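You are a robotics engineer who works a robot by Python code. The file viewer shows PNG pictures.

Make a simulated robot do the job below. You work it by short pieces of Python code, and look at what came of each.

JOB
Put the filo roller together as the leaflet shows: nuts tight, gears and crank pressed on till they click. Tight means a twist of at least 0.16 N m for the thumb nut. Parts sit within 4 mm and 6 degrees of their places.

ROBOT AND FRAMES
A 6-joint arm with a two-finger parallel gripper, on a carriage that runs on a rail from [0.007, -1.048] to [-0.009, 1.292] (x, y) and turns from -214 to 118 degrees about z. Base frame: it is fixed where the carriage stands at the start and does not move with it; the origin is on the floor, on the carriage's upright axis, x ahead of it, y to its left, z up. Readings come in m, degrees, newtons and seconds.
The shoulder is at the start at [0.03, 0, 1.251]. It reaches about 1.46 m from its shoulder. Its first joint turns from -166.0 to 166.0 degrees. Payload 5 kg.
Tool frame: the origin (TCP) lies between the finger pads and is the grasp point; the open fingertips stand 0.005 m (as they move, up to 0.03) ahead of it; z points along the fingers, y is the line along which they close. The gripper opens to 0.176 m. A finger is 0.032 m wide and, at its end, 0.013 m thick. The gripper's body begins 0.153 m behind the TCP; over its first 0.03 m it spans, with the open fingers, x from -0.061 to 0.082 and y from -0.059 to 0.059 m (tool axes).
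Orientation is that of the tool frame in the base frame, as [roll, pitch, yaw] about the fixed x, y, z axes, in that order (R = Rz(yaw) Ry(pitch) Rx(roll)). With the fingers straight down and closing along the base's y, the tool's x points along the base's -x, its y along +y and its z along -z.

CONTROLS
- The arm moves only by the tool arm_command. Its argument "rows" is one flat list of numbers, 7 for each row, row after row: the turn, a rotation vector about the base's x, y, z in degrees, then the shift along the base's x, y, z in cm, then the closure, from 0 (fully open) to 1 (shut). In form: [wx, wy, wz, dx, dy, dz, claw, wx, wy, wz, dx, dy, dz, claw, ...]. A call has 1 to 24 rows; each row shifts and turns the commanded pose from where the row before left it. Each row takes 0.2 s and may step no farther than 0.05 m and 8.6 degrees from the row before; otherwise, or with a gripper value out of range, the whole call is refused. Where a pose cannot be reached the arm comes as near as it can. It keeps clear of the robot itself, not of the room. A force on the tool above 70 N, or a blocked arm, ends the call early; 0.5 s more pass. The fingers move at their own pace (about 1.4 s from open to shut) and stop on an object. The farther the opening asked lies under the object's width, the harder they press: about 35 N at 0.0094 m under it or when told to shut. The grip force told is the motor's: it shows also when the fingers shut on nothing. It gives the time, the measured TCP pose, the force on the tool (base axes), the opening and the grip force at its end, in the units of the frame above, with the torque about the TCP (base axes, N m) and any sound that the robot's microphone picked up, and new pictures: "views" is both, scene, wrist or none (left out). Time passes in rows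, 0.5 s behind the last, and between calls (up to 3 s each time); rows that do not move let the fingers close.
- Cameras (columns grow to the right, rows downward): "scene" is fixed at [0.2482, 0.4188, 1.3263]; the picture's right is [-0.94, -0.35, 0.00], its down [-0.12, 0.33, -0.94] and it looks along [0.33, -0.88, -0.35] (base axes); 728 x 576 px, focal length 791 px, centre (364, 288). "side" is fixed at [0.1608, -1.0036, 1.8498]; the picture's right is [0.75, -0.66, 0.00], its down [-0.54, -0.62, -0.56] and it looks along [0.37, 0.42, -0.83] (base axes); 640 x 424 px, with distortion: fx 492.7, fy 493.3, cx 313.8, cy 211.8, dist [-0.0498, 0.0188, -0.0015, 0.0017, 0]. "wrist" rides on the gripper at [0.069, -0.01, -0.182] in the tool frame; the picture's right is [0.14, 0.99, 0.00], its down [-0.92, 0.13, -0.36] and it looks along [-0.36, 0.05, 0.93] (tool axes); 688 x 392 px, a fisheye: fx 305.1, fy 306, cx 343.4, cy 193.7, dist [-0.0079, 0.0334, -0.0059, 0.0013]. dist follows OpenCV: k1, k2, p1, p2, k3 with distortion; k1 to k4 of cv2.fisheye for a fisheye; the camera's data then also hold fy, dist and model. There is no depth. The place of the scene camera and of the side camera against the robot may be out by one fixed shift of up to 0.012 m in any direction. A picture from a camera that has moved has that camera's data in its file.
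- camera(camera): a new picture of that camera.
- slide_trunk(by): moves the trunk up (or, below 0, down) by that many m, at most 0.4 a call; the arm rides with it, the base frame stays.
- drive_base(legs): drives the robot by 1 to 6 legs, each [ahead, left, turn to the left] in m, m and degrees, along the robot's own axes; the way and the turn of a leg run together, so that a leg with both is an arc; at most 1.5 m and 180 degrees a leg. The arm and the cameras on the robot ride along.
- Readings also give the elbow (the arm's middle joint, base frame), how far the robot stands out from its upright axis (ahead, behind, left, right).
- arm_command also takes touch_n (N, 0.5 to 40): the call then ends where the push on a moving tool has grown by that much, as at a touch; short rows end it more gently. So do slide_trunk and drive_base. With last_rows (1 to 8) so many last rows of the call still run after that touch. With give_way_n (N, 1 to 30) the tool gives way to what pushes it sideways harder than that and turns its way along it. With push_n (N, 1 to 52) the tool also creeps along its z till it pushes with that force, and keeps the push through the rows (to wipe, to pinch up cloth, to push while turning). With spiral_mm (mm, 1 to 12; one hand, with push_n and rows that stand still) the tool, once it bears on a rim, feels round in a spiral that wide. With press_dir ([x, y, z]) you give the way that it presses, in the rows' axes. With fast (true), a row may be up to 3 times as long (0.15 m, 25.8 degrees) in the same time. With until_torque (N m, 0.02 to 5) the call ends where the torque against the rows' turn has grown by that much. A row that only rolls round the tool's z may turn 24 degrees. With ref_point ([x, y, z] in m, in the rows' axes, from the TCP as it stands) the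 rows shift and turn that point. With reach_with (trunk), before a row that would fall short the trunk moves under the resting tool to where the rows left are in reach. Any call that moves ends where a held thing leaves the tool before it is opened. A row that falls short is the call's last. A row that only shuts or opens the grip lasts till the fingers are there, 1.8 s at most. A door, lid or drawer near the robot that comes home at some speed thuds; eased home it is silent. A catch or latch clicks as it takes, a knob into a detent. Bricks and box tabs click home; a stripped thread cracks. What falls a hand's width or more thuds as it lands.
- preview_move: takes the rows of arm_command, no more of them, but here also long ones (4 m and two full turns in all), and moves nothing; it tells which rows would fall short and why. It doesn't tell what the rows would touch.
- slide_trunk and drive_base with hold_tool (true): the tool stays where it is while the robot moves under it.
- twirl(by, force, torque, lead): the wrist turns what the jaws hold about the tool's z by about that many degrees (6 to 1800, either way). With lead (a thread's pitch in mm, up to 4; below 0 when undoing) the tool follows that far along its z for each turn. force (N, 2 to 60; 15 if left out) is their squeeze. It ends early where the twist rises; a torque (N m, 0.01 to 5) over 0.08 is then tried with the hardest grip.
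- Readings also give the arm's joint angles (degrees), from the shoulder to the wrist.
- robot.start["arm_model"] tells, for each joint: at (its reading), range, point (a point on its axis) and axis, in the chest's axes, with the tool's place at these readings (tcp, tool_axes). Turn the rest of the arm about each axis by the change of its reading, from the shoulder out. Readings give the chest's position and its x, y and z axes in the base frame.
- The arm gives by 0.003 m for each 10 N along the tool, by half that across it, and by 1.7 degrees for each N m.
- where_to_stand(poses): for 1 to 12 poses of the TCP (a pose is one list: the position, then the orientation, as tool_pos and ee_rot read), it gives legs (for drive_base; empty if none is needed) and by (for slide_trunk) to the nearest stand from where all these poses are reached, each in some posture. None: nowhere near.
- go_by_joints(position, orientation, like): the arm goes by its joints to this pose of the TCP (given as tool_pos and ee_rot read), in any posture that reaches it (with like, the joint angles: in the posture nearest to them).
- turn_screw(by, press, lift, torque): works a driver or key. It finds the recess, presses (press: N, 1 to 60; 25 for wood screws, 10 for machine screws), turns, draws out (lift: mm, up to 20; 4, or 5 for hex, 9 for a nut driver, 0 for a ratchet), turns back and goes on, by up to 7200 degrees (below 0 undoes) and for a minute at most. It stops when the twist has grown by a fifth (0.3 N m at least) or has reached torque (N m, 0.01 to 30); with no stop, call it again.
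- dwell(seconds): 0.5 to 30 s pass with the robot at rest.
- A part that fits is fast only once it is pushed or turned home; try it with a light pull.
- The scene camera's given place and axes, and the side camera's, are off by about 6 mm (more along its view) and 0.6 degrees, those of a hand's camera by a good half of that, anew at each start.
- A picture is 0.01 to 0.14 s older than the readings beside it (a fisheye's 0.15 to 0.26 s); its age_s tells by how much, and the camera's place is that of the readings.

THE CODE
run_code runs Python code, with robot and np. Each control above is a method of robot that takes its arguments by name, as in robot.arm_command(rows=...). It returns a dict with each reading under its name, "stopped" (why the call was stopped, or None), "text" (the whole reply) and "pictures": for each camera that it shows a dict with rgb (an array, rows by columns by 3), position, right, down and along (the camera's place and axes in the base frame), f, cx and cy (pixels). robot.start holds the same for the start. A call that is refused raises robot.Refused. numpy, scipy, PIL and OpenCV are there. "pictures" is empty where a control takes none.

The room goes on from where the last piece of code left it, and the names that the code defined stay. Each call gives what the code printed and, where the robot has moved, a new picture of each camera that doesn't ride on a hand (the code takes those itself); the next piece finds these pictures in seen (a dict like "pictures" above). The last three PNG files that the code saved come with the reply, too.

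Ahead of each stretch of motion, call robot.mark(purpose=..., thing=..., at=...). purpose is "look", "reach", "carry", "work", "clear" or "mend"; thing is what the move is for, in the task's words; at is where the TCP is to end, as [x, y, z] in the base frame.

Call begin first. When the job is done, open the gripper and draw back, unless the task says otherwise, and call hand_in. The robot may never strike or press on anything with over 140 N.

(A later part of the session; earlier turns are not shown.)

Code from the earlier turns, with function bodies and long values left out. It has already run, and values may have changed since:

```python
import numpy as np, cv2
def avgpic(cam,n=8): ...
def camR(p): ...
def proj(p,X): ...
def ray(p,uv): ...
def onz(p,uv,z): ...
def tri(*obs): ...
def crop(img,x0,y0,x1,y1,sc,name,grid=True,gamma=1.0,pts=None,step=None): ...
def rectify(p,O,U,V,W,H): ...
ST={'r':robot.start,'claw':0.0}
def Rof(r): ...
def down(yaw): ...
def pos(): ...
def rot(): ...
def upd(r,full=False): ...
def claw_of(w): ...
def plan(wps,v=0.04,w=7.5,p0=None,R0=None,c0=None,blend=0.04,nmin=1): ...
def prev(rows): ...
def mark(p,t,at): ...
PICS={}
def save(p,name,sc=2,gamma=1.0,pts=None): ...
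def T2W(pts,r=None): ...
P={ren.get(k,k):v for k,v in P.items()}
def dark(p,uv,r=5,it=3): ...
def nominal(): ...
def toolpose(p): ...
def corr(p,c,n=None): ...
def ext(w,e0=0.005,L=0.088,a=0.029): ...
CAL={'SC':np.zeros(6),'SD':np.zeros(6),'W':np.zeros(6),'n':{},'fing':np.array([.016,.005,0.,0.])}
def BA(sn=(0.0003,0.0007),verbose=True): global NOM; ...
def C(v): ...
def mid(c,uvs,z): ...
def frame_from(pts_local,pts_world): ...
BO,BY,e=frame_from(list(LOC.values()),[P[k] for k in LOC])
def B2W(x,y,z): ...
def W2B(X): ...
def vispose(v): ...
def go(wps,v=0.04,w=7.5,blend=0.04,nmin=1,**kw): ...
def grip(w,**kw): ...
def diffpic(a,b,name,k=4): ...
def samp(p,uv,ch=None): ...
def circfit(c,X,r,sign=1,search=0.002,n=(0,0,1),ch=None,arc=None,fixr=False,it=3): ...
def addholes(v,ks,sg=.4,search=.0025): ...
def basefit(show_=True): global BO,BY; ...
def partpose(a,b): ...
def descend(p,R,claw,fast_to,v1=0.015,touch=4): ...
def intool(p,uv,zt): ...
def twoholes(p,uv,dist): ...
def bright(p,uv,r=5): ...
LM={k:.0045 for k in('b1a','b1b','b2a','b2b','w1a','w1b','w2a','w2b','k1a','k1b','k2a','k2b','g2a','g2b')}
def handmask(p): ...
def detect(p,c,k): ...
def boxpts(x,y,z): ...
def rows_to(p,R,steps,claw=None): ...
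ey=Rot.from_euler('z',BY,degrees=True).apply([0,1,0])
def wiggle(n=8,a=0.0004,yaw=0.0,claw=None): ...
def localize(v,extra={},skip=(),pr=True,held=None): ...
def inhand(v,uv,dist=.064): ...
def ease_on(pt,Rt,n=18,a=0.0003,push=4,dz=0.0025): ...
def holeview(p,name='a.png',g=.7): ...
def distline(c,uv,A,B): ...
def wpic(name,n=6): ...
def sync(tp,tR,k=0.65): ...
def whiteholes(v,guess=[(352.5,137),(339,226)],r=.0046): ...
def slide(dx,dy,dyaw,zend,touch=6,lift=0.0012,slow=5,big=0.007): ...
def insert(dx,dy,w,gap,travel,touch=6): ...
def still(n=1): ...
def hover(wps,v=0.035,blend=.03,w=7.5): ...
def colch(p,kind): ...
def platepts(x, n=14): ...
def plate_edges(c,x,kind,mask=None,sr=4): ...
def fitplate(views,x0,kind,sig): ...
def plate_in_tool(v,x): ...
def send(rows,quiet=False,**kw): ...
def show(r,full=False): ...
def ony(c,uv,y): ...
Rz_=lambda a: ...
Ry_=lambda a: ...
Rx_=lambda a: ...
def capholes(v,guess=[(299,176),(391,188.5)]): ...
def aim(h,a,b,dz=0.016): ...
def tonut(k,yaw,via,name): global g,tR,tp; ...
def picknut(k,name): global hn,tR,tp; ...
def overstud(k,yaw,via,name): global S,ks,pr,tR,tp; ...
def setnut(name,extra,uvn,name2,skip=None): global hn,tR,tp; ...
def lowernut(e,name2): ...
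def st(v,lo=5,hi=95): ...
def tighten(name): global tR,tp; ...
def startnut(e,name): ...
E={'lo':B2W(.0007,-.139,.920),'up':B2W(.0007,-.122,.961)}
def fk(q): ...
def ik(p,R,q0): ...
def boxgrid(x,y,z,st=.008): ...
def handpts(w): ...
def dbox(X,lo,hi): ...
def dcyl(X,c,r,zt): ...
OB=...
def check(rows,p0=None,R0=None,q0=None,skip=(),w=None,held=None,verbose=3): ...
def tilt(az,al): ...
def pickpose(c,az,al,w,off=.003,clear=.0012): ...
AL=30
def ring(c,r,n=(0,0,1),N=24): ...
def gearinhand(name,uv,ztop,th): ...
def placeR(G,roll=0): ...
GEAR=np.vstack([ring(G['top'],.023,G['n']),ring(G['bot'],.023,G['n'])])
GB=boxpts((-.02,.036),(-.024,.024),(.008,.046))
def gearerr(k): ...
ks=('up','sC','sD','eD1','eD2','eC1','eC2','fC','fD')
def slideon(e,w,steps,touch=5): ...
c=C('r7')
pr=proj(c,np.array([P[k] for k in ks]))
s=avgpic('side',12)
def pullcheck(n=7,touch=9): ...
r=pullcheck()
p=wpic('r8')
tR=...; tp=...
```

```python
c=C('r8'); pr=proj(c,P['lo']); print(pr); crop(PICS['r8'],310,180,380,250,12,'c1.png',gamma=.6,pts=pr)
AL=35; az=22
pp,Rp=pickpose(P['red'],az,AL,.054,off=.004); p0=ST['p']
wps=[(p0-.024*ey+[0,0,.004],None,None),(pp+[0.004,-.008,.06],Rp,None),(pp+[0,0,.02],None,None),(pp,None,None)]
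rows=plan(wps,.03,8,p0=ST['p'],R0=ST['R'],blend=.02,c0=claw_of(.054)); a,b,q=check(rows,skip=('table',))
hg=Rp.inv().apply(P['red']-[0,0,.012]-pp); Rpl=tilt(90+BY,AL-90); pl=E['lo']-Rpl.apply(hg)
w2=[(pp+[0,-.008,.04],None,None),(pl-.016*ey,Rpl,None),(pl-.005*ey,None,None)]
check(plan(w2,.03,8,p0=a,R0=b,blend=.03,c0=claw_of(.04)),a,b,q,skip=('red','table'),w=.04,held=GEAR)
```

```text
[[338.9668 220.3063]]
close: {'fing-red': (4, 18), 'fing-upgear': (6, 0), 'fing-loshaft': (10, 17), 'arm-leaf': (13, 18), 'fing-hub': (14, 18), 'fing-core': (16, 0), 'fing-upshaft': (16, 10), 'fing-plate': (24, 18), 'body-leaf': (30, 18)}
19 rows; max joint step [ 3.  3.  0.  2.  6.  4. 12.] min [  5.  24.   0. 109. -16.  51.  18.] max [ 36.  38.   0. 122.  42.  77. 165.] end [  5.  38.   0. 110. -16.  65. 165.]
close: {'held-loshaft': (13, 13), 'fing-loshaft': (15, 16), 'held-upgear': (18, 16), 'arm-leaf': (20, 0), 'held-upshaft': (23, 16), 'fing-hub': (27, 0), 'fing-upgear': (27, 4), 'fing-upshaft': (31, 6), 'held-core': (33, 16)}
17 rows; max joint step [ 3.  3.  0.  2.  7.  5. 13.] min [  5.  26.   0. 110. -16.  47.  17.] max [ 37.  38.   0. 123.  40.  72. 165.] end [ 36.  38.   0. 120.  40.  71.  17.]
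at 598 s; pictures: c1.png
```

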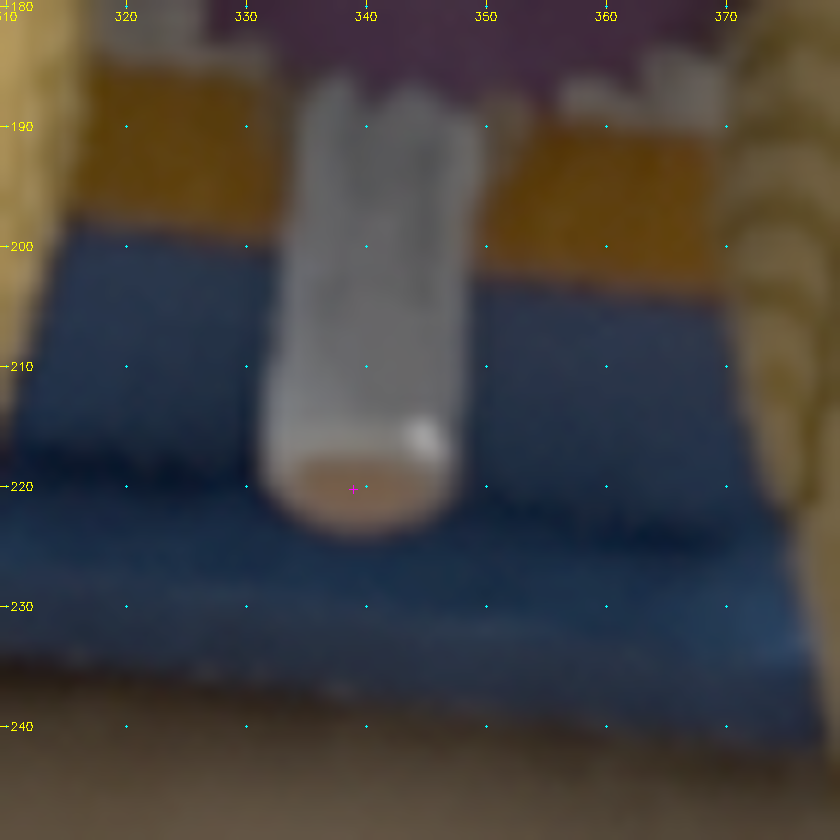

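```python
mark('clear','purple gear',ST['p']-.024*ey)
send([np.r_[0,0,0,.25*ey,1.0]],quiet=True); ST['p']=ST['p']-.0014*ey
grip(0.054,quiet=True)
mark('reach','red gear',pp)
r=hover(wps[:3],v=.03,blend=.02,w=8)
p=wpic('s1'); tp,tR=localize('s1'); c=C('s1'); save(p,'n1.png',gamma=.7,pts=proj(c,np.array([P[k] for k in list(LM)+['lo','up']])))
m=proj(c,P['red'])[0].astype(int)
crop(p,m[0]-42,m[1]-40,m[0]+42,m[1]+30,14,'c1.png',gamma=.7,pts=proj(c,np.vstack([ring(P['red'],.0222),ring(P['red'],.006,N=8)])))
```

```text
t=603.8 p=[0.5773, -0.6878, 0.9061] rpy=[179.8, 34.9, 21.8] F=[1.0, 0.4, 0.7] T=[-0.03, 0.04, -0.02] w=0.054 grip=0.1 j=[5.0, 36.7, 0.0, 109.7, -16.3, 66.4, 164.4] 
s1 lm 2 rms 0.13 {} n [-0.2 -1.2  2.6 -1.1  0.4  0.6]
   tcp [ 0.5774 -0.6889  0.9085] base [ 0.0394 -0.1999  0.9085] rpy [179.82  34.97  21.99] vis-est mm [-0.4 -0.5  3.5] [-0.13 -0.08  0.09]
at 604 s; pictures: scene, side, n1.png, c1.png
```

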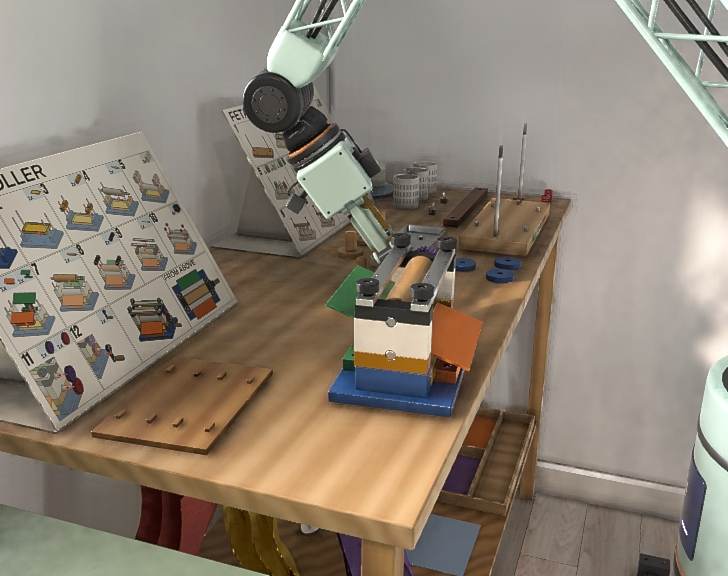

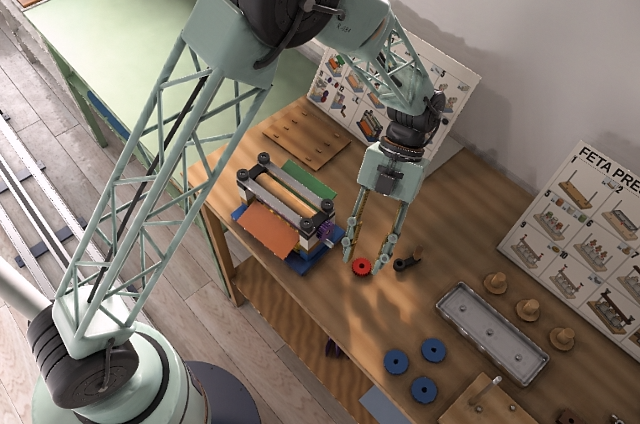

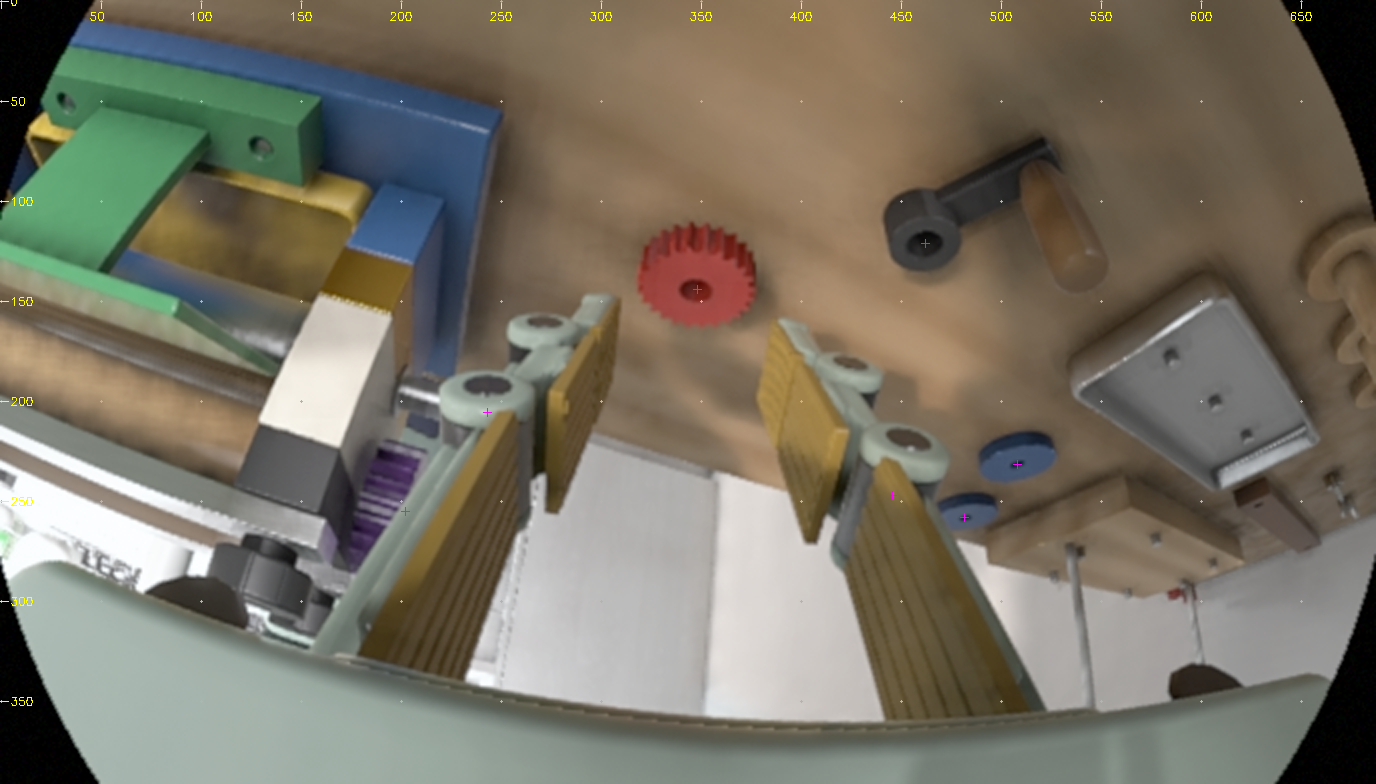

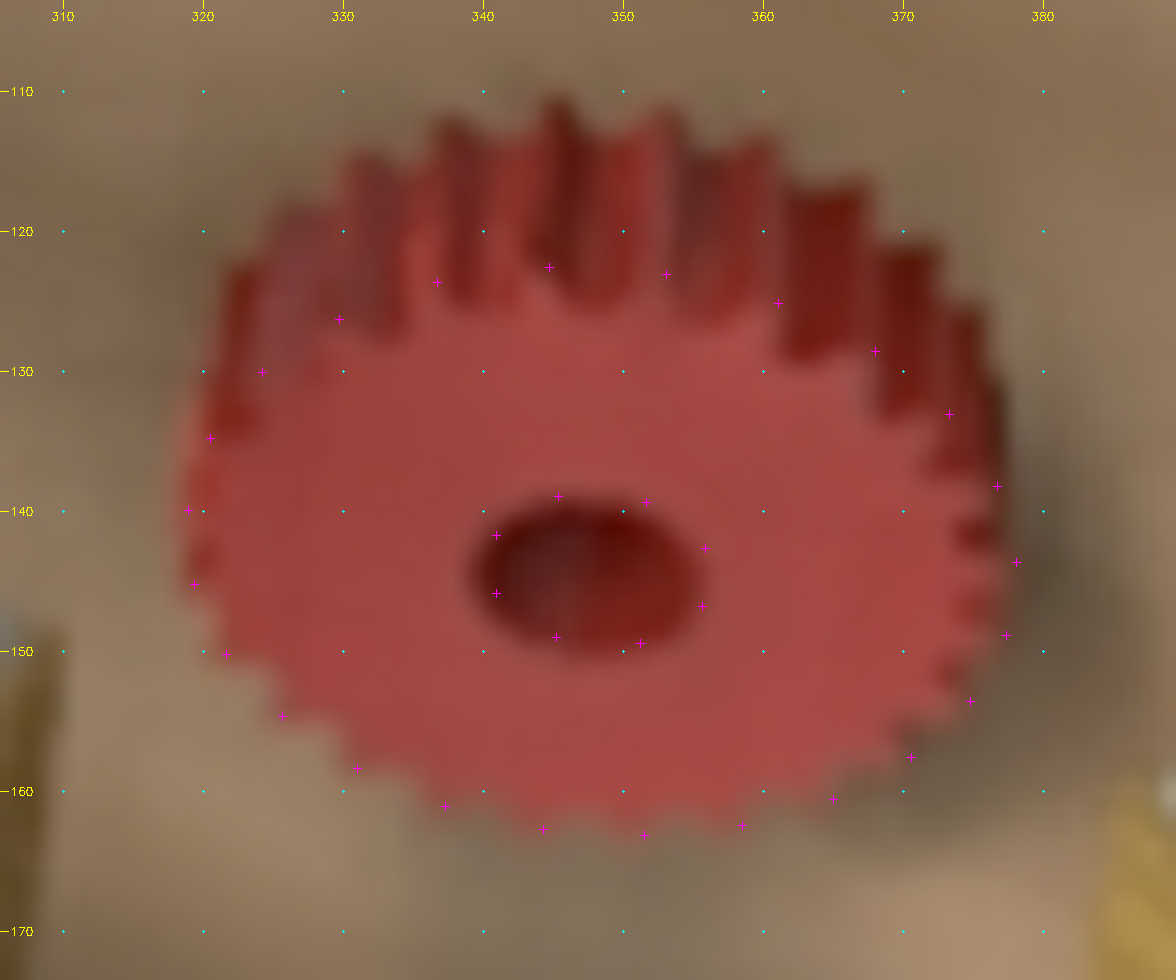

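```python
tp,tR=localize('s1',extra={'red':(347.5,144.7,.2),'crankhub':(462.0,121.3,.4),'d3':(508.2,232.2,.6),'d2':(482,258.5,.8)})
sync(tp,tR); az=19.6
pp,Rp=pickpose(P['red'],az,AL,.054,off=.0035)
r=send(rows_to(pp,Rp,[.005,.006,.005,.003,.002,.0015]),touch_n=3.5)
r=grip(0.0)
p=wpic('s3'); tp,tR=localize('s3',skip=('red',),extra={}); c=C('s3')
crop(PICS['s3'],295,120,400,215,11,'c1.png',gamma=.7,pts=proj(c,np.vstack([ring(P['red'],.0222),ring(P['red'],.006,N=8)])))
save(p,'n1.png',gamma=.7,pts=proj(c,np.array([P[k] for k in list(LM)+['lo','up']])))
```

```text
s1 lm 4 rms 0.17 {} n [-0.5 -2.1  1.5 -1.2  0.6  0.1]
   tcp [ 0.5771 -0.6898  0.9074] base [ 0.039  -0.2007  0.9074] rpy [179.81  34.98  21.95] vis-est mm [-0.7 -1.3  2.4] [-0.14 -0.07  0.06]
t=605.4 p=[0.5775, -0.6874, 0.8835] rpy=[179.8, 34.8, 19.2] F=[0.0, 0.4, -0.1] T=[0.04, 0.04, 0.01] w=0.054 grip=0.1 j=[5.5, 38.4, 0.0, 109.8, -15.3, 64.9, 166.1] 
t=606.5 p=[0.5774, -0.6874, 0.8835] rpy=[179.8, 34.8, 19.2] F=[-0.6, 0.2, -0.3] T=[-0.04, 0.02, 0.01] w=0.0402 grip=34.6 j=[5.5, 38.4, 0.0, 109.8, -15.3, 64.9, 166.1] 
   > mean force: [-0.18, 0.04, -0.09]
s3 lm 2 rms 0.12 {} n [ 0.1 -0.7 -0.   0.3 -0.3  0.4]
   tcp [ 0.5771 -0.6878  0.8842] base [ 0.0391 -0.1987  0.8842] rpy [179.88  34.87  19.46] vis-est mm [-0.4  1.1 -0.8] [-0.05 -0.15 -0.07]
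at 607 s; pictures: scene, side, c1.png, n1.png
```

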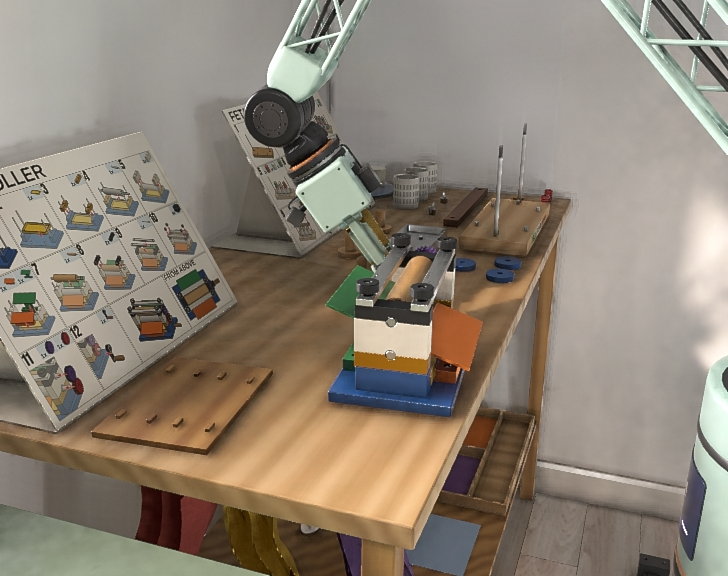

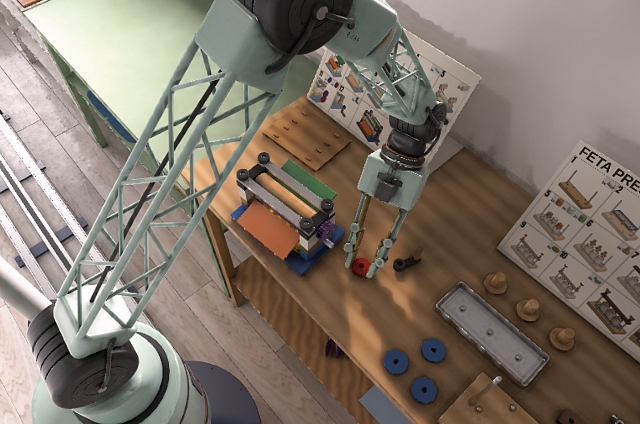

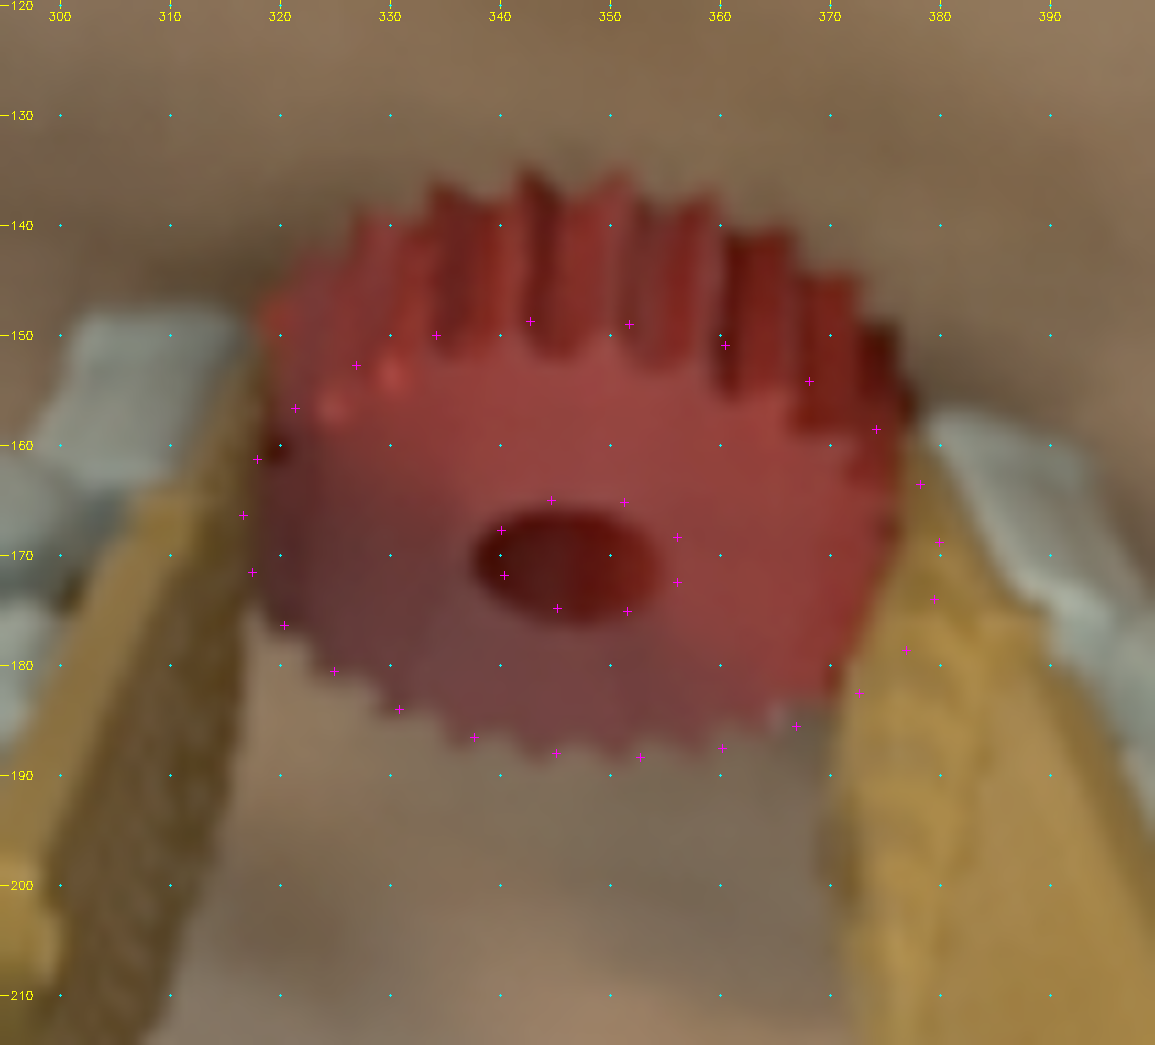

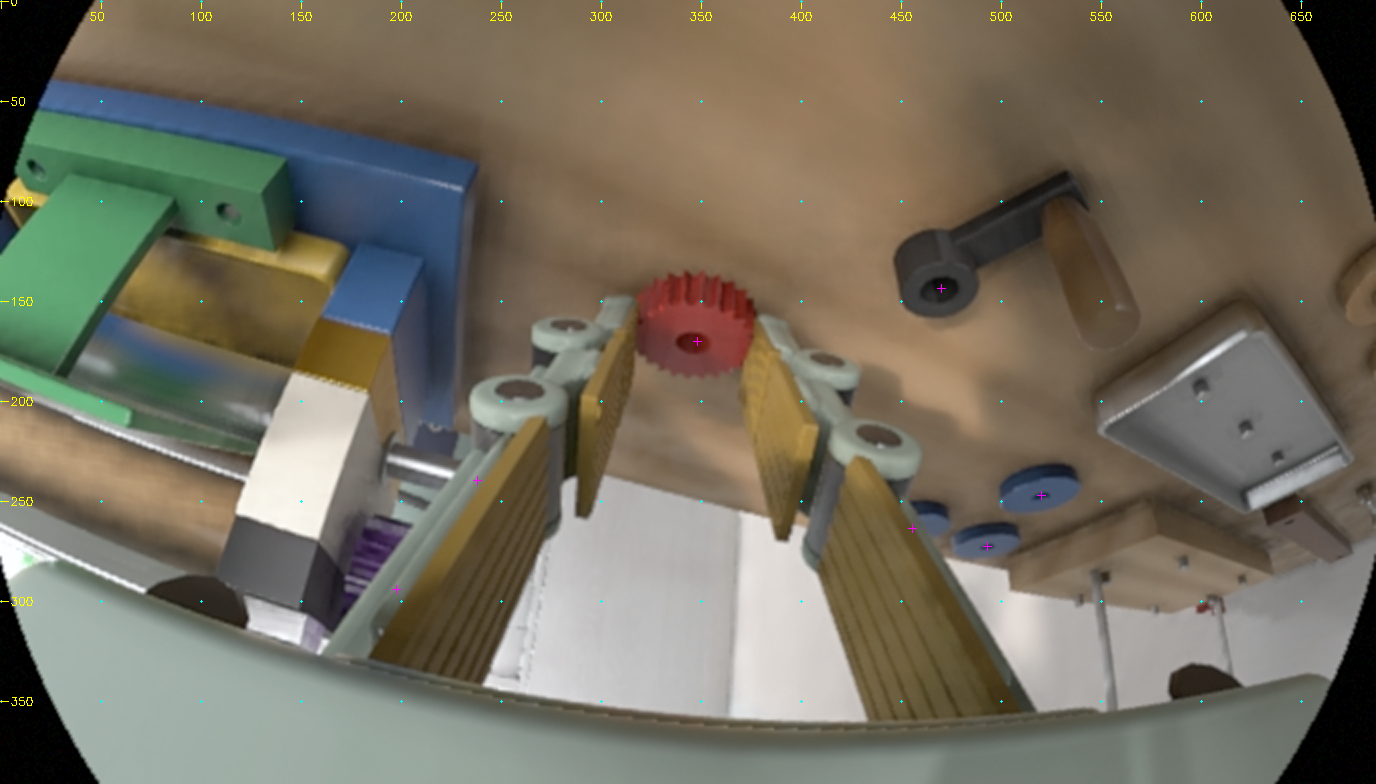

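```python
LM.pop('red')
G=gearinhand('s3',(346.2,171.1),.8626,.0123)
Rpl=placeR(G); pl=P['lo']-Rpl.apply(G['bot']); print(pl,Rpl.as_euler('xyz',degrees=True))
sync(tp,tR,k=.8); p0=ST['p']
GEAR=np.vstack([ring(G['top'],.023,G['n']),ring(G['bot'],.023,G['n'])]); OB.pop('red')
mark('carry','red gear',pl)
wps=[(p0+[0,-.008,.04],None,None),(pl-.018*ey,Rpl,None),(pl-.006*ey,None,None)]
rows=plan(wps,.02,8,p0=ST['p'],R0=ST['R'],blend=.02); check(rows,skip=('table',),w=.04,held=GEAR); prev(rows)
r=hover(wps,v=.02,blend=.02,w=8)
p=wpic('s4'); CAL['n']['s4']=CAL['n']['r8'].copy(); c=C('s4')
ks=('up','lo','sC','sD','eD1','eD2','eC1','eC2','fC','fD','gC','gD'); pr=proj(c,np.array([P[k] for k in ks])); print(dict(zip(ks,pr.round(1).tolist())))
crop(p,275,30,435,195,8,'c1.png',gamma=.7,pts=pr)
```

```text
{'top': array([ 0.0052, -0.0001,  0.0227]), 'n': array([-0.5718,  0.0018, -0.8204]), 'bot': array([ 0.0122, -0.0001,  0.0328]), 'th': np.float64(0.0123)} bottom px [[347.4479 157.7693]]
[ 0.5366 -0.6674  0.9276] [-179.9999  -55.1264   95.9863]
close: {'fing-loshaft': (15, 17), 'held-loshaft': (15, 17), 'arm-leaf': (16, 0), 'held-upgear': (22, 17), 'fing-hub': (24, 0), 'held-upshaft': (26, 17), 'fing-upgear': (26, 5), 'fing-upshaft': (31, 7), 'body-leaf': (33, 0), 'fing-plate': (35, 0)}
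18 rows; max joint step [ 3.  2.  0.  2.  6.  5. 13.] min [  6.  26.   0. 109. -15.  47.  17.] max [ 37.  38.   0. 123.  40.  72. 166.] end [ 36.  38.   0. 120.  40.  71.  17.]
every row is in reach
t=610.7 p=[0.5367, -0.6729, 0.9272] rpy=[-179.6, -55.0, 95.8] F=[0.6, -0.5, -0.4] T=[-0.05, -0.05, -0.03] w=0.0402 grip=35.0 j=[36.3, 38.1, 0.0, 119.4, 39.9, 71.3, 17.6] 
{'up': [356.7, 89.5], 'lo': [347.8, 149.0], 'sC': [413.9, 27.7], 'sD': [318.5, 13.0], 'eD1': [330.3, 41.6], 'eD2': [299.8, 38.7], 'eC1': [424.9, 56.9], 'eC2': [396.4, 51.4], 'fC': [417.2, 84.7], 'fD': [296.5, 67.9], 'gC': [405.6, 125.6], 'gD': [296.5, 111.7]}
at 611 s; pictures: scene, side, c1.png
```

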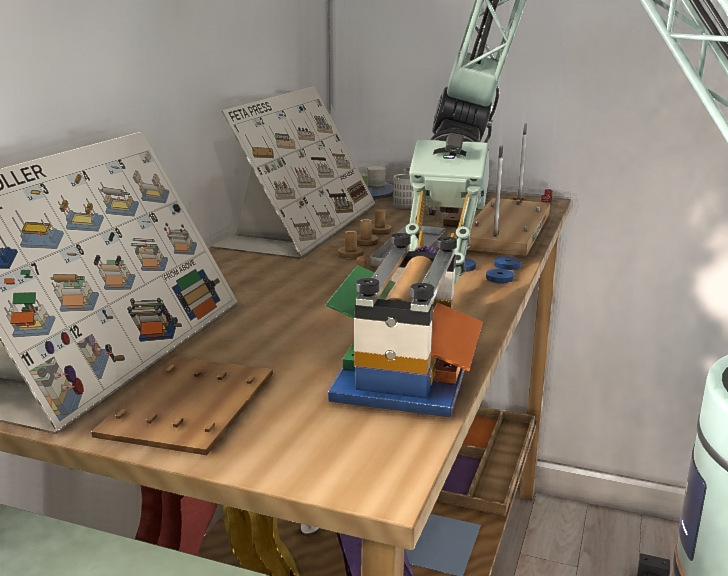

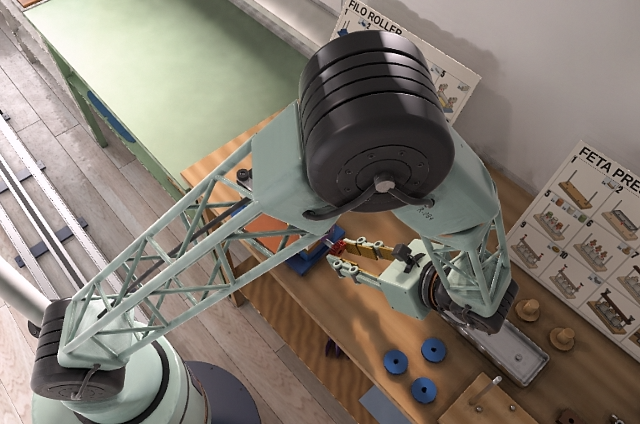

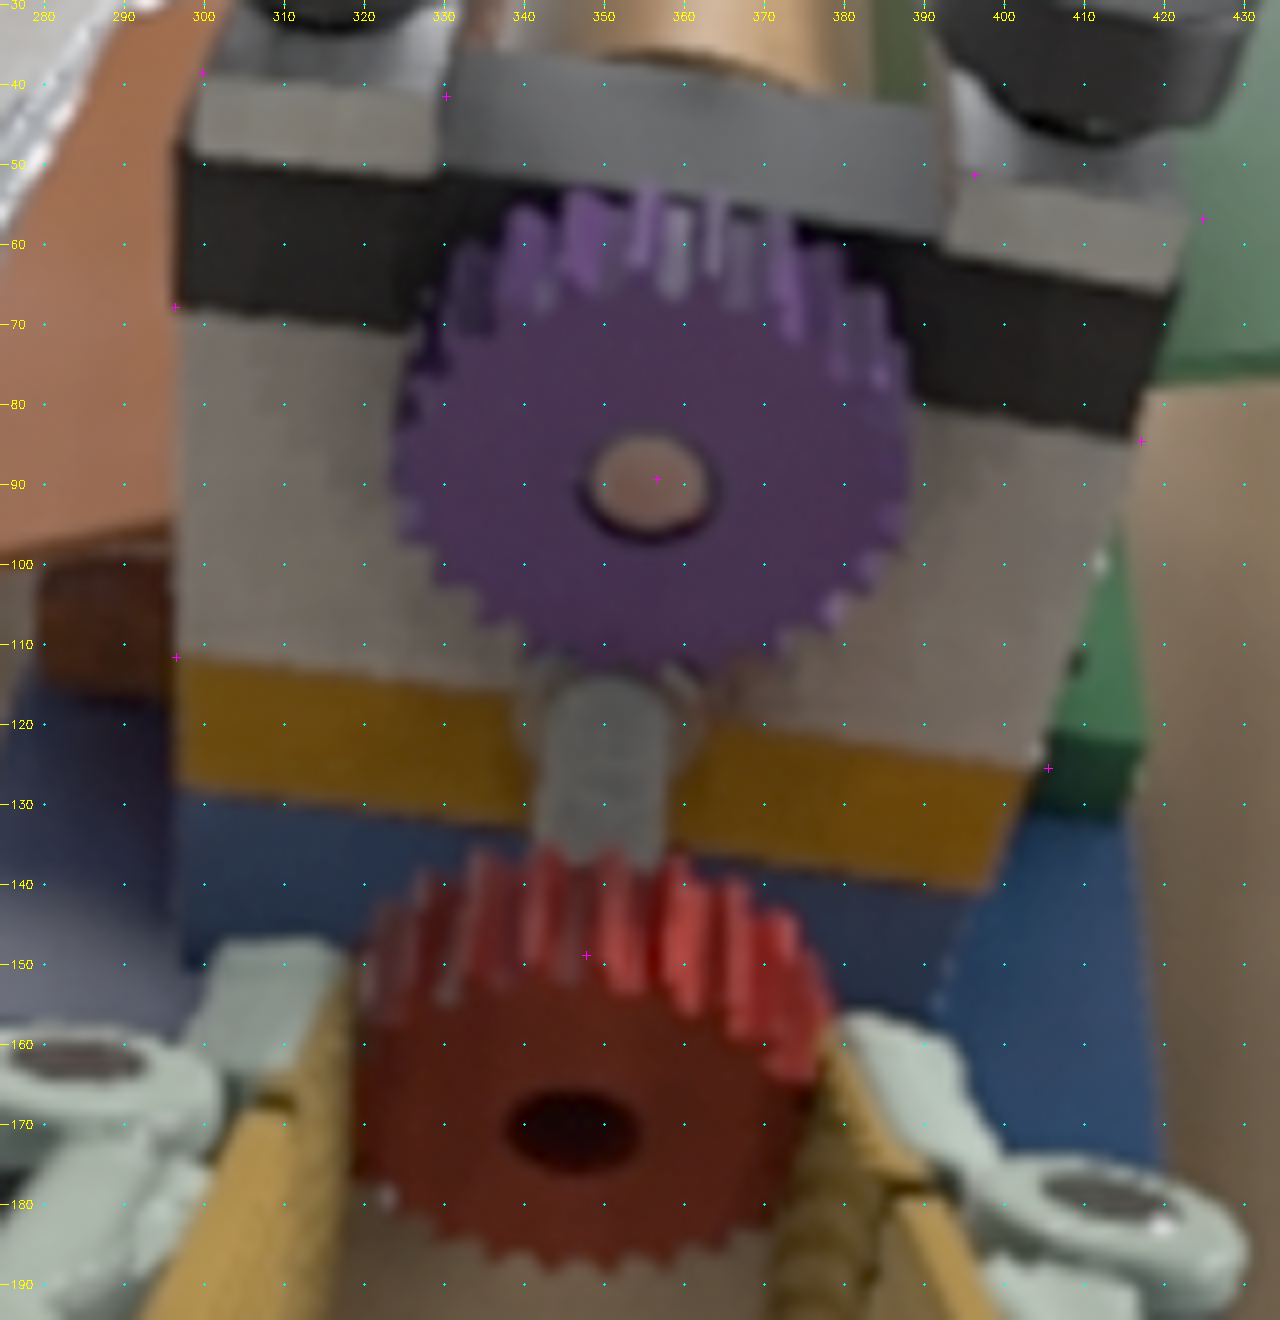

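```python
tp,tR=localize('s4',extra={'fD':(296.6,67.7,.3),'fC':(416.2,84.8,.3),'gD':(296.3,111.5,.3),'up':(355.6,89.7,.5),'eD2':(299,38.5,.7),'eD1':(329.7,41.2,.7),'eC2':(394.5,51.5,1),'eC1':(423.3,56.6,.7)},held=GB)
c=C('s4')
for k,uv_ in(('gC',(403.8,125.5)),('hD',(296.7,127.8)),('hC',(398.0,141.2))):
    b=ony(c,uv_,-0.107); P[k]=B2W(*b); print(k,b)
print('shaft top line',ony(c,(349.7,130),-0.124))
e,w=gearerr('lo')
mark('work','red gear',pl+.029*ey)
gap=e@ey
r=slideon(e,w,[(gap-.001)/2]*2+[.001,.001,.001,.0015,.002,.003,.003,.003,.003,.003,.003,.002,.002,.0015,.001,.001,.001])
p=wpic('s5'); CAL['n']['s5']=CAL['n']['s4'].copy(); c=C('s5'); pr=proj(c,np.array([P[k] for k in ks])); print(dict(zip(ks,pr.round(1).tolist())))
crop(p,275,45,435,200,8,'c1.png',gamma=.7,pts=pr)
```

```text
s4 lm 8 rms 0.39 {'eC2': [0.9, 0.1]} n [ 1.8 -1.7 -0.8 -0.6 -0.5  0.2]
   tcp [ 0.5386 -0.6741  0.9254] base [ 0.0023 -0.181   0.9254] rpy [-179.82  -55.01   96.04] vis-est mm [ 1.3 -0.8 -2.2] [-0.13  0.09  0.2 ]
gC [ 0.0453 -0.107   0.9199]
hD [-0.0425 -0.107   0.9001]
hC [ 0.0452 -0.107   0.9007]
shaft top line [ 0.0015 -0.124   0.9221]
err x,y,z mm [-1.07  6.93  2.27] turn [ 0.12  0.01 -0.2 ]
t=613.0 p=[0.5354, -0.6632, 0.9284] rpy=[-179.5, -54.6, 95.7] F=[-0.2, -0.2, -1.8] T=[-0.02, -0.02, 0.01] w=0.0402 grip=34.2 j=[35.5, 37.6, 0.0, 120.3, 40.4, 70.6, 17.7] STOP
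   > stopped in row 9: the force on the tool changed by as much as was asked; the commanded pose now lies on the row's line, as far along as the tool got
{'up': [353.3, 100.6], 'lo': [344.6, 160.1], 'sC': [411.9, 36.7], 'sD': [313.9, 22.1], 'eD1': [326.0, 51.8], 'eD2': [294.9, 49.0], 'eC1': [423.1, 66.9], 'eC2': [393.8, 61.6], 'fC': [415.2, 94.6], 'fD': [292.1, 78.0], 'gC': [402.6, 135.1], 'gD': [292.9, 121.3]}
at 613 s; pictures: scene, side, c1.png
```

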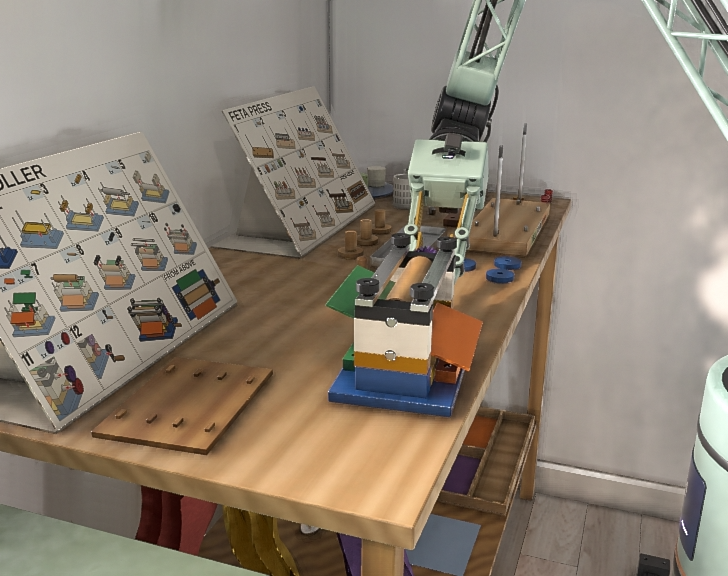

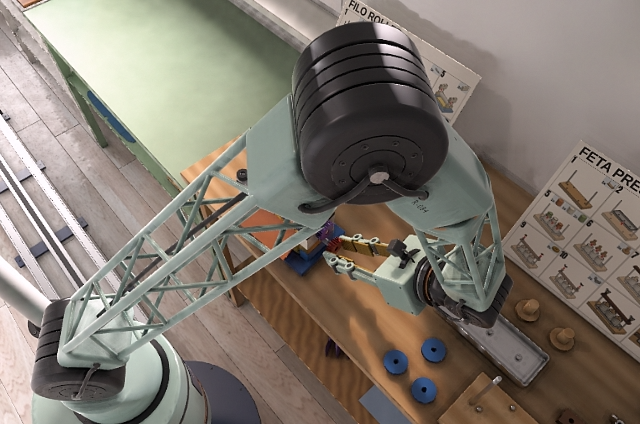

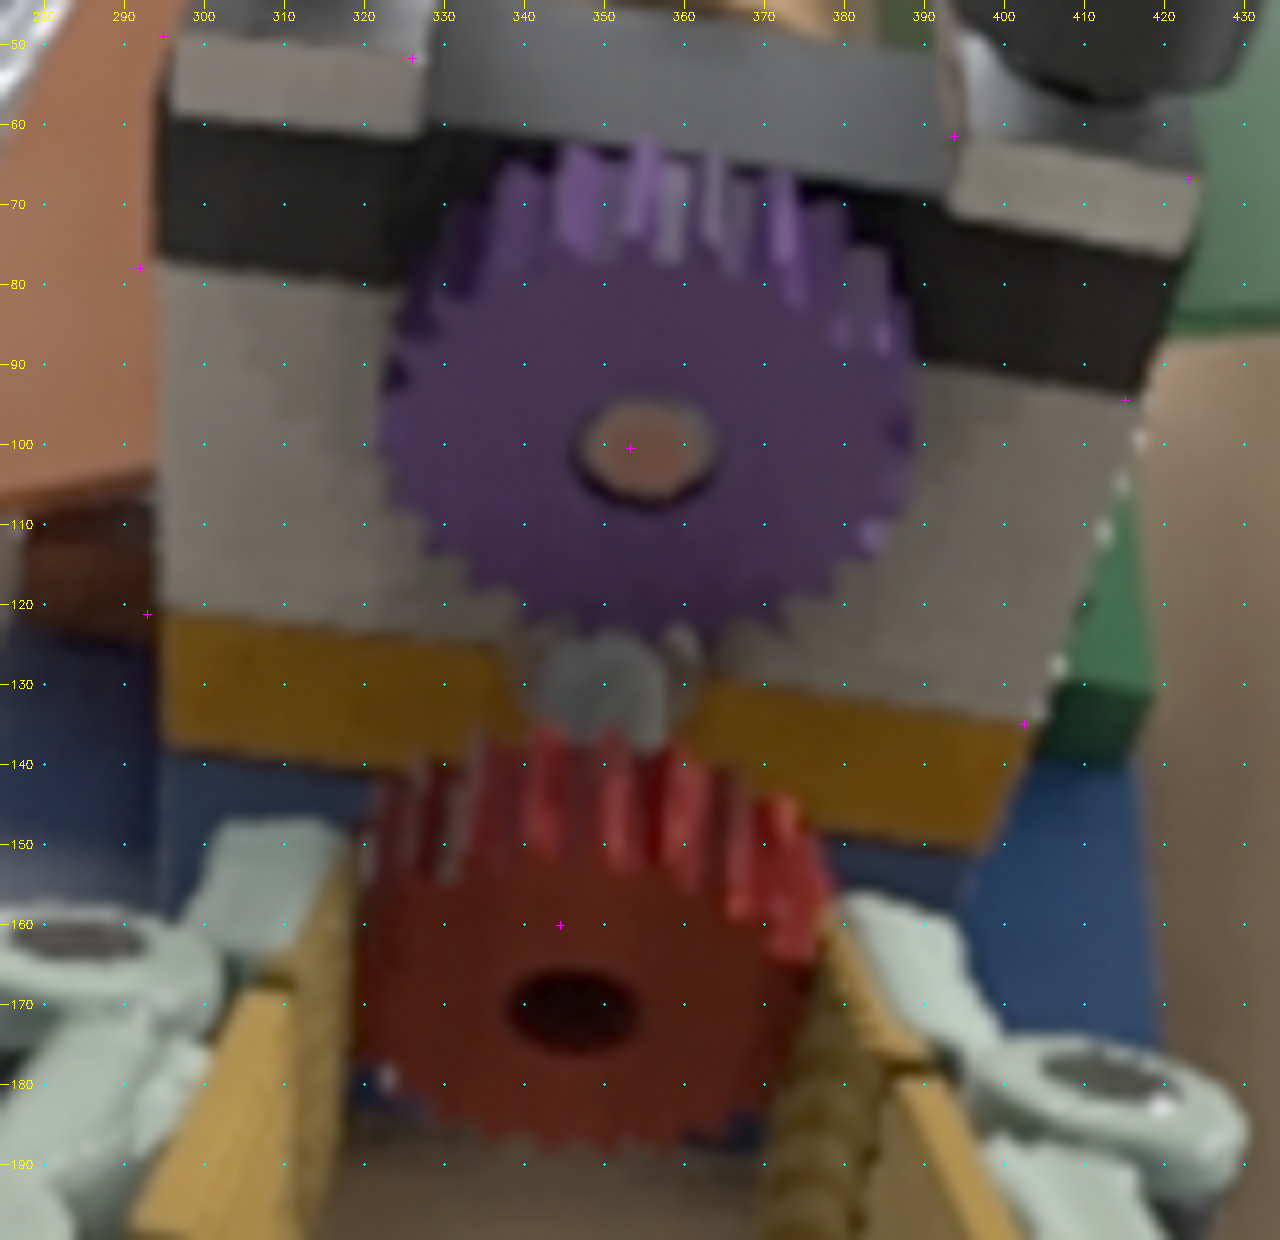

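```python
tp,tR=localize('s5',extra={'fD':(294.2,77.0,.3),'fC':(417.3,94.2,.3),'gD':(294.6,120.8,.3),'gC':(404.3,134.8,.3),'hD':(295.1,137.2,.4),'hC':(398.3,150.8,.4),'up':(355.2,100.5,.5)},held=GB)
e,w=gearerr('lo'); print(proj(C('s5'),P['lo']))
```

```text
s5 lm 7 rms 0.24 {} n [ 0.4 -1.9 -1.5 -0.3 -1.3  0.4]
   tcp [ 0.537  -0.6648  0.9274] base [ 0.0017 -0.1716  0.9274] rpy [-179.68  -54.57   95.79] vis-est mm [ 1.6 -1.6 -1. ] [-0.02 -0.1  -0.05]
err x,y,z mm [-0.57 -2.43  0.45] turn [ 0.55  0.06 -0.07]
[[346.492  159.8482]]
at 613 s; pictures: none, as the robot has not moved
```

```python
r=send(still(2),push_n=18,spiral_mm=2,press_dir=[float(x) for x in ey])
p=wpic('s6'); CAL['n']['s6']=CAL['n']['s5'].copy(); c=C('s6'); pr=proj(c,np.array([P[k] for k in ks])); print(dict(zip(ks,pr.round(1).tolist())))
crop(p,265,60,435,215,8,'c1.png',gamma=.7,pts=pr)
s=avgpic('side',12); crop(s,305,205,365,265,16,'c2.png',gamma=.6)
```

```text
t=620.8 p=[0.5326, -0.6349, 0.9284] rpy=[-179.6, -53.9, 95.8] F=[-0.3, -3.2, -1.3] T=[-0.06, -0.01, -0.01] w=0.0402 grip=35.0 j=[33.4, 36.4, 0.0, 122.8, 42.1, 68.4, 17.4] STOP
   > mean force: [0.41, -3.24, -3.02]
   > the tool went since the first touch: [0.0002, 0.0012, -0.0002]
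   > heard: snap
   > stopped in row 2: it sank and bears again, or is held from two sides; the commanded pose is now the measured one
{'up': [355.1, 128.0], 'lo': [345.2, 190.6], 'sC': [421.9, 55.7], 'sD': [310.8, 38.5], 'eD1': [324.5, 73.4], 'eD2': [289.2, 70.1], 'eC1': [433.8, 90.8], 'eC2': [401.1, 84.7], 'fC': [423.8, 119.3], 'fD': [287.0, 100.5], 'gC': [408.4, 160.1], 'gD': [289.2, 144.8]}
at 621 s; pictures: scene, side, c1.png, c2.png
```

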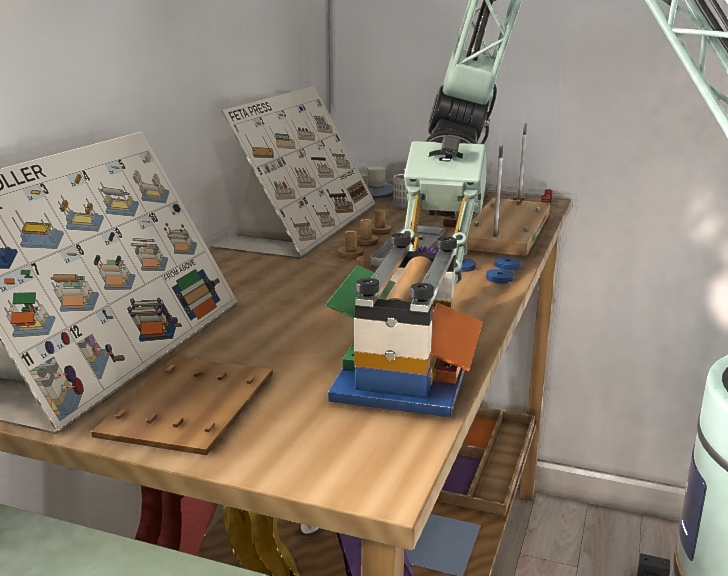

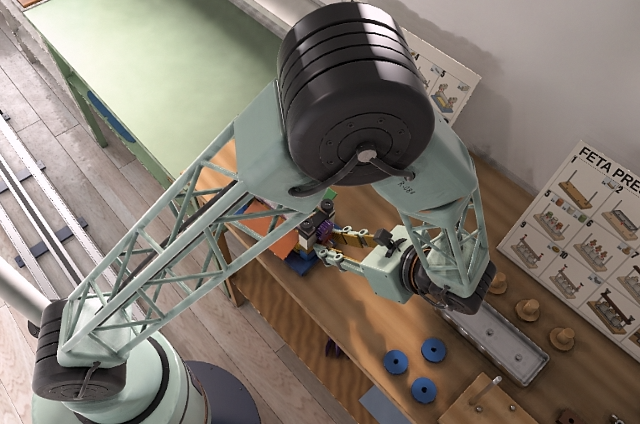

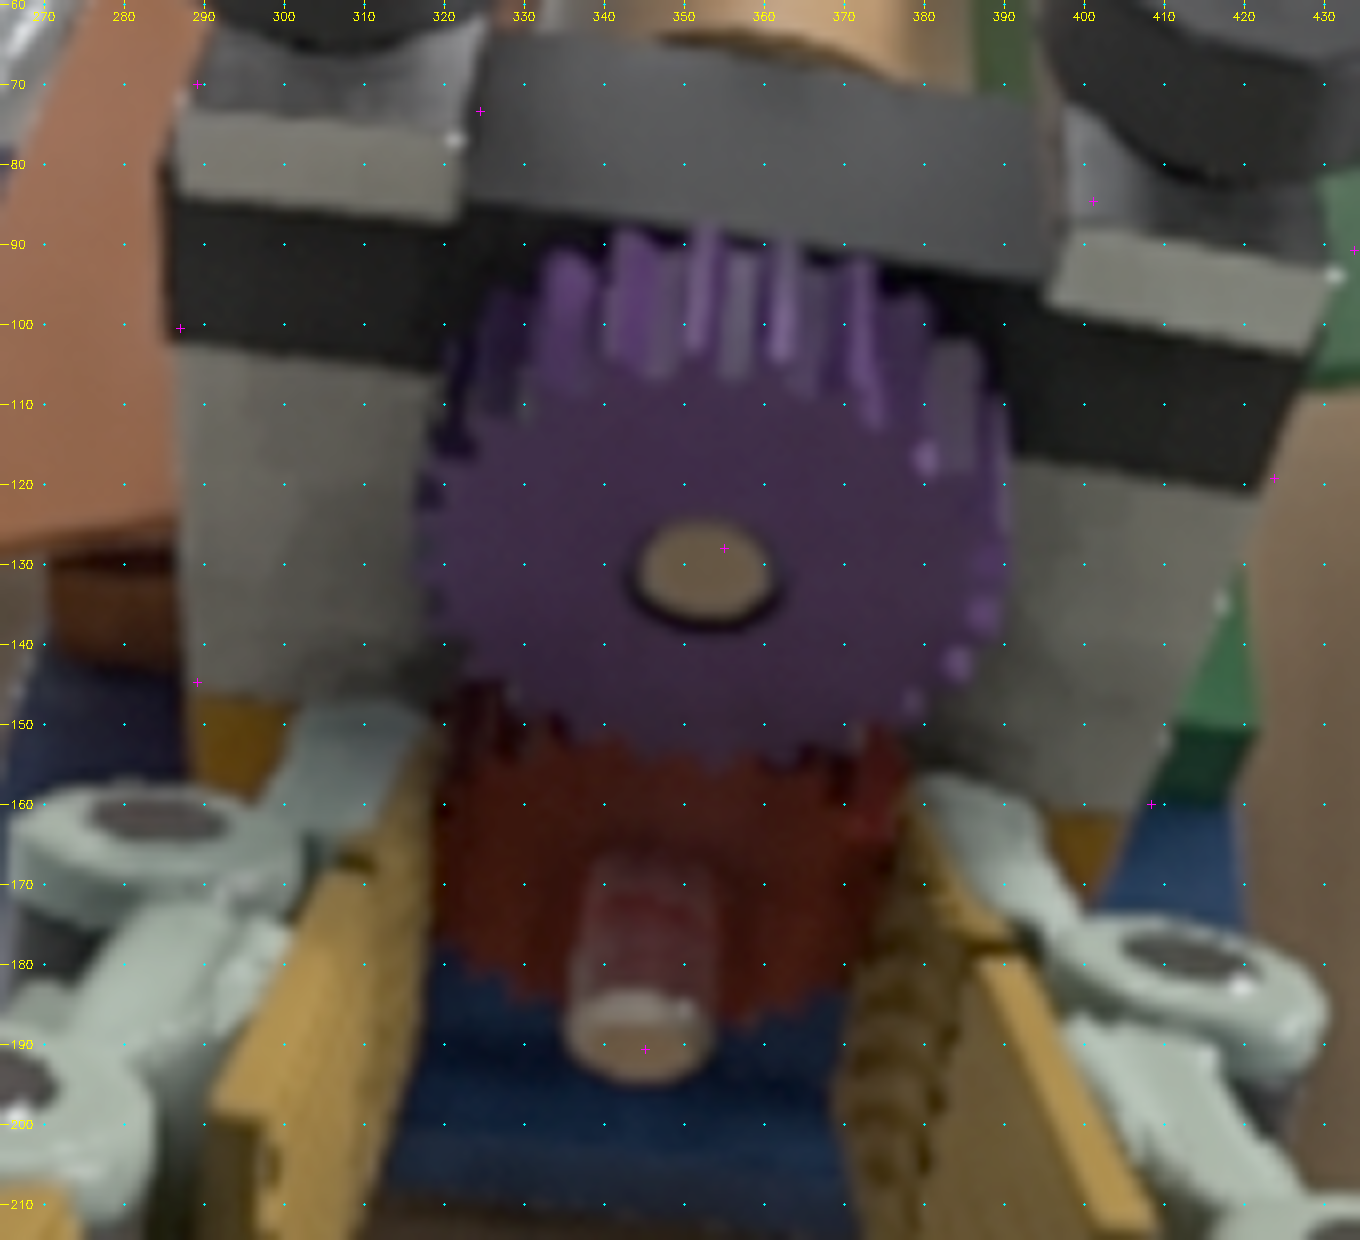

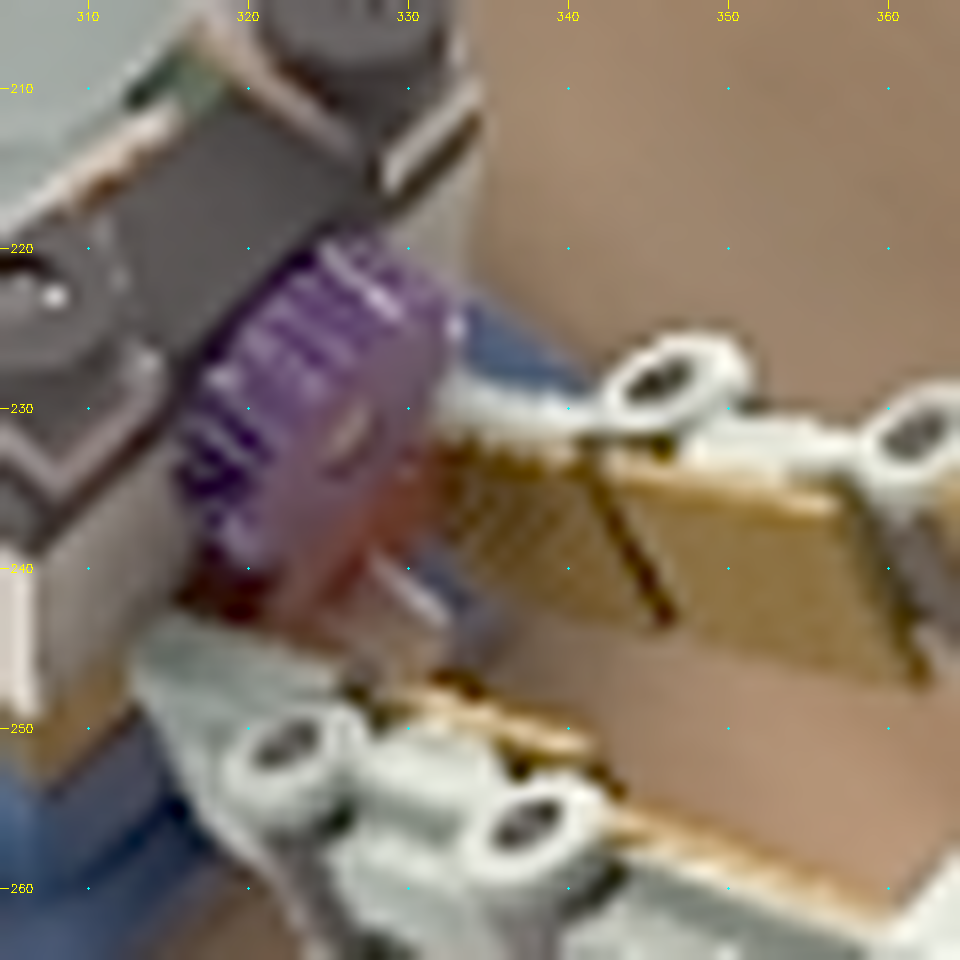

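```python
r=pullcheck(n=6)
p=wpic('s7'); CAL['n']['s7']=CAL['n']['s5'].copy(); c=C('s7'); pr=proj(c,np.array([P[k] for k in ks])); print(dict(zip(ks,pr.round(1).tolist())))
crop(p,265,60,435,215,8,'c1.png',gamma=.7,pts=pr)
crop(PICS['g3'],15,125,85,215,12,'c2.png',gamma=.8,grid=False)
crop(PICS['h1'],90,140,190,320,6,'c3.png',gamma=.8,grid=False)
```

```text
t=622.4 p=[0.5315, -0.6373, 0.9283] rpy=[-179.6, -54.2, 95.8] F=[-0.7, 4.9, 1.5] T=[0.06, 0.01, -0.03] w=0.0402 grip=34.6 j=[33.8, 36.6, 0.0, 122.6, 42.0, 68.7, 17.3] 
moved back mm 2.3
{'up': [355.1, 125.6], 'lo': [345.3, 187.5], 'sC': [420.3, 54.8], 'sD': [311.8, 38.0], 'eD1': [325.3, 72.0], 'eD2': [290.7, 68.7], 'eC1': [432.1, 89.0], 'eC2': [400.1, 83.1], 'fC': [422.3, 117.3], 'fD': [288.2, 98.8], 'gC': [407.3, 157.8], 'gD': [290.0, 142.7]}
at 622 s; pictures: scene, side, c1.png, c2.png, c3.png
```

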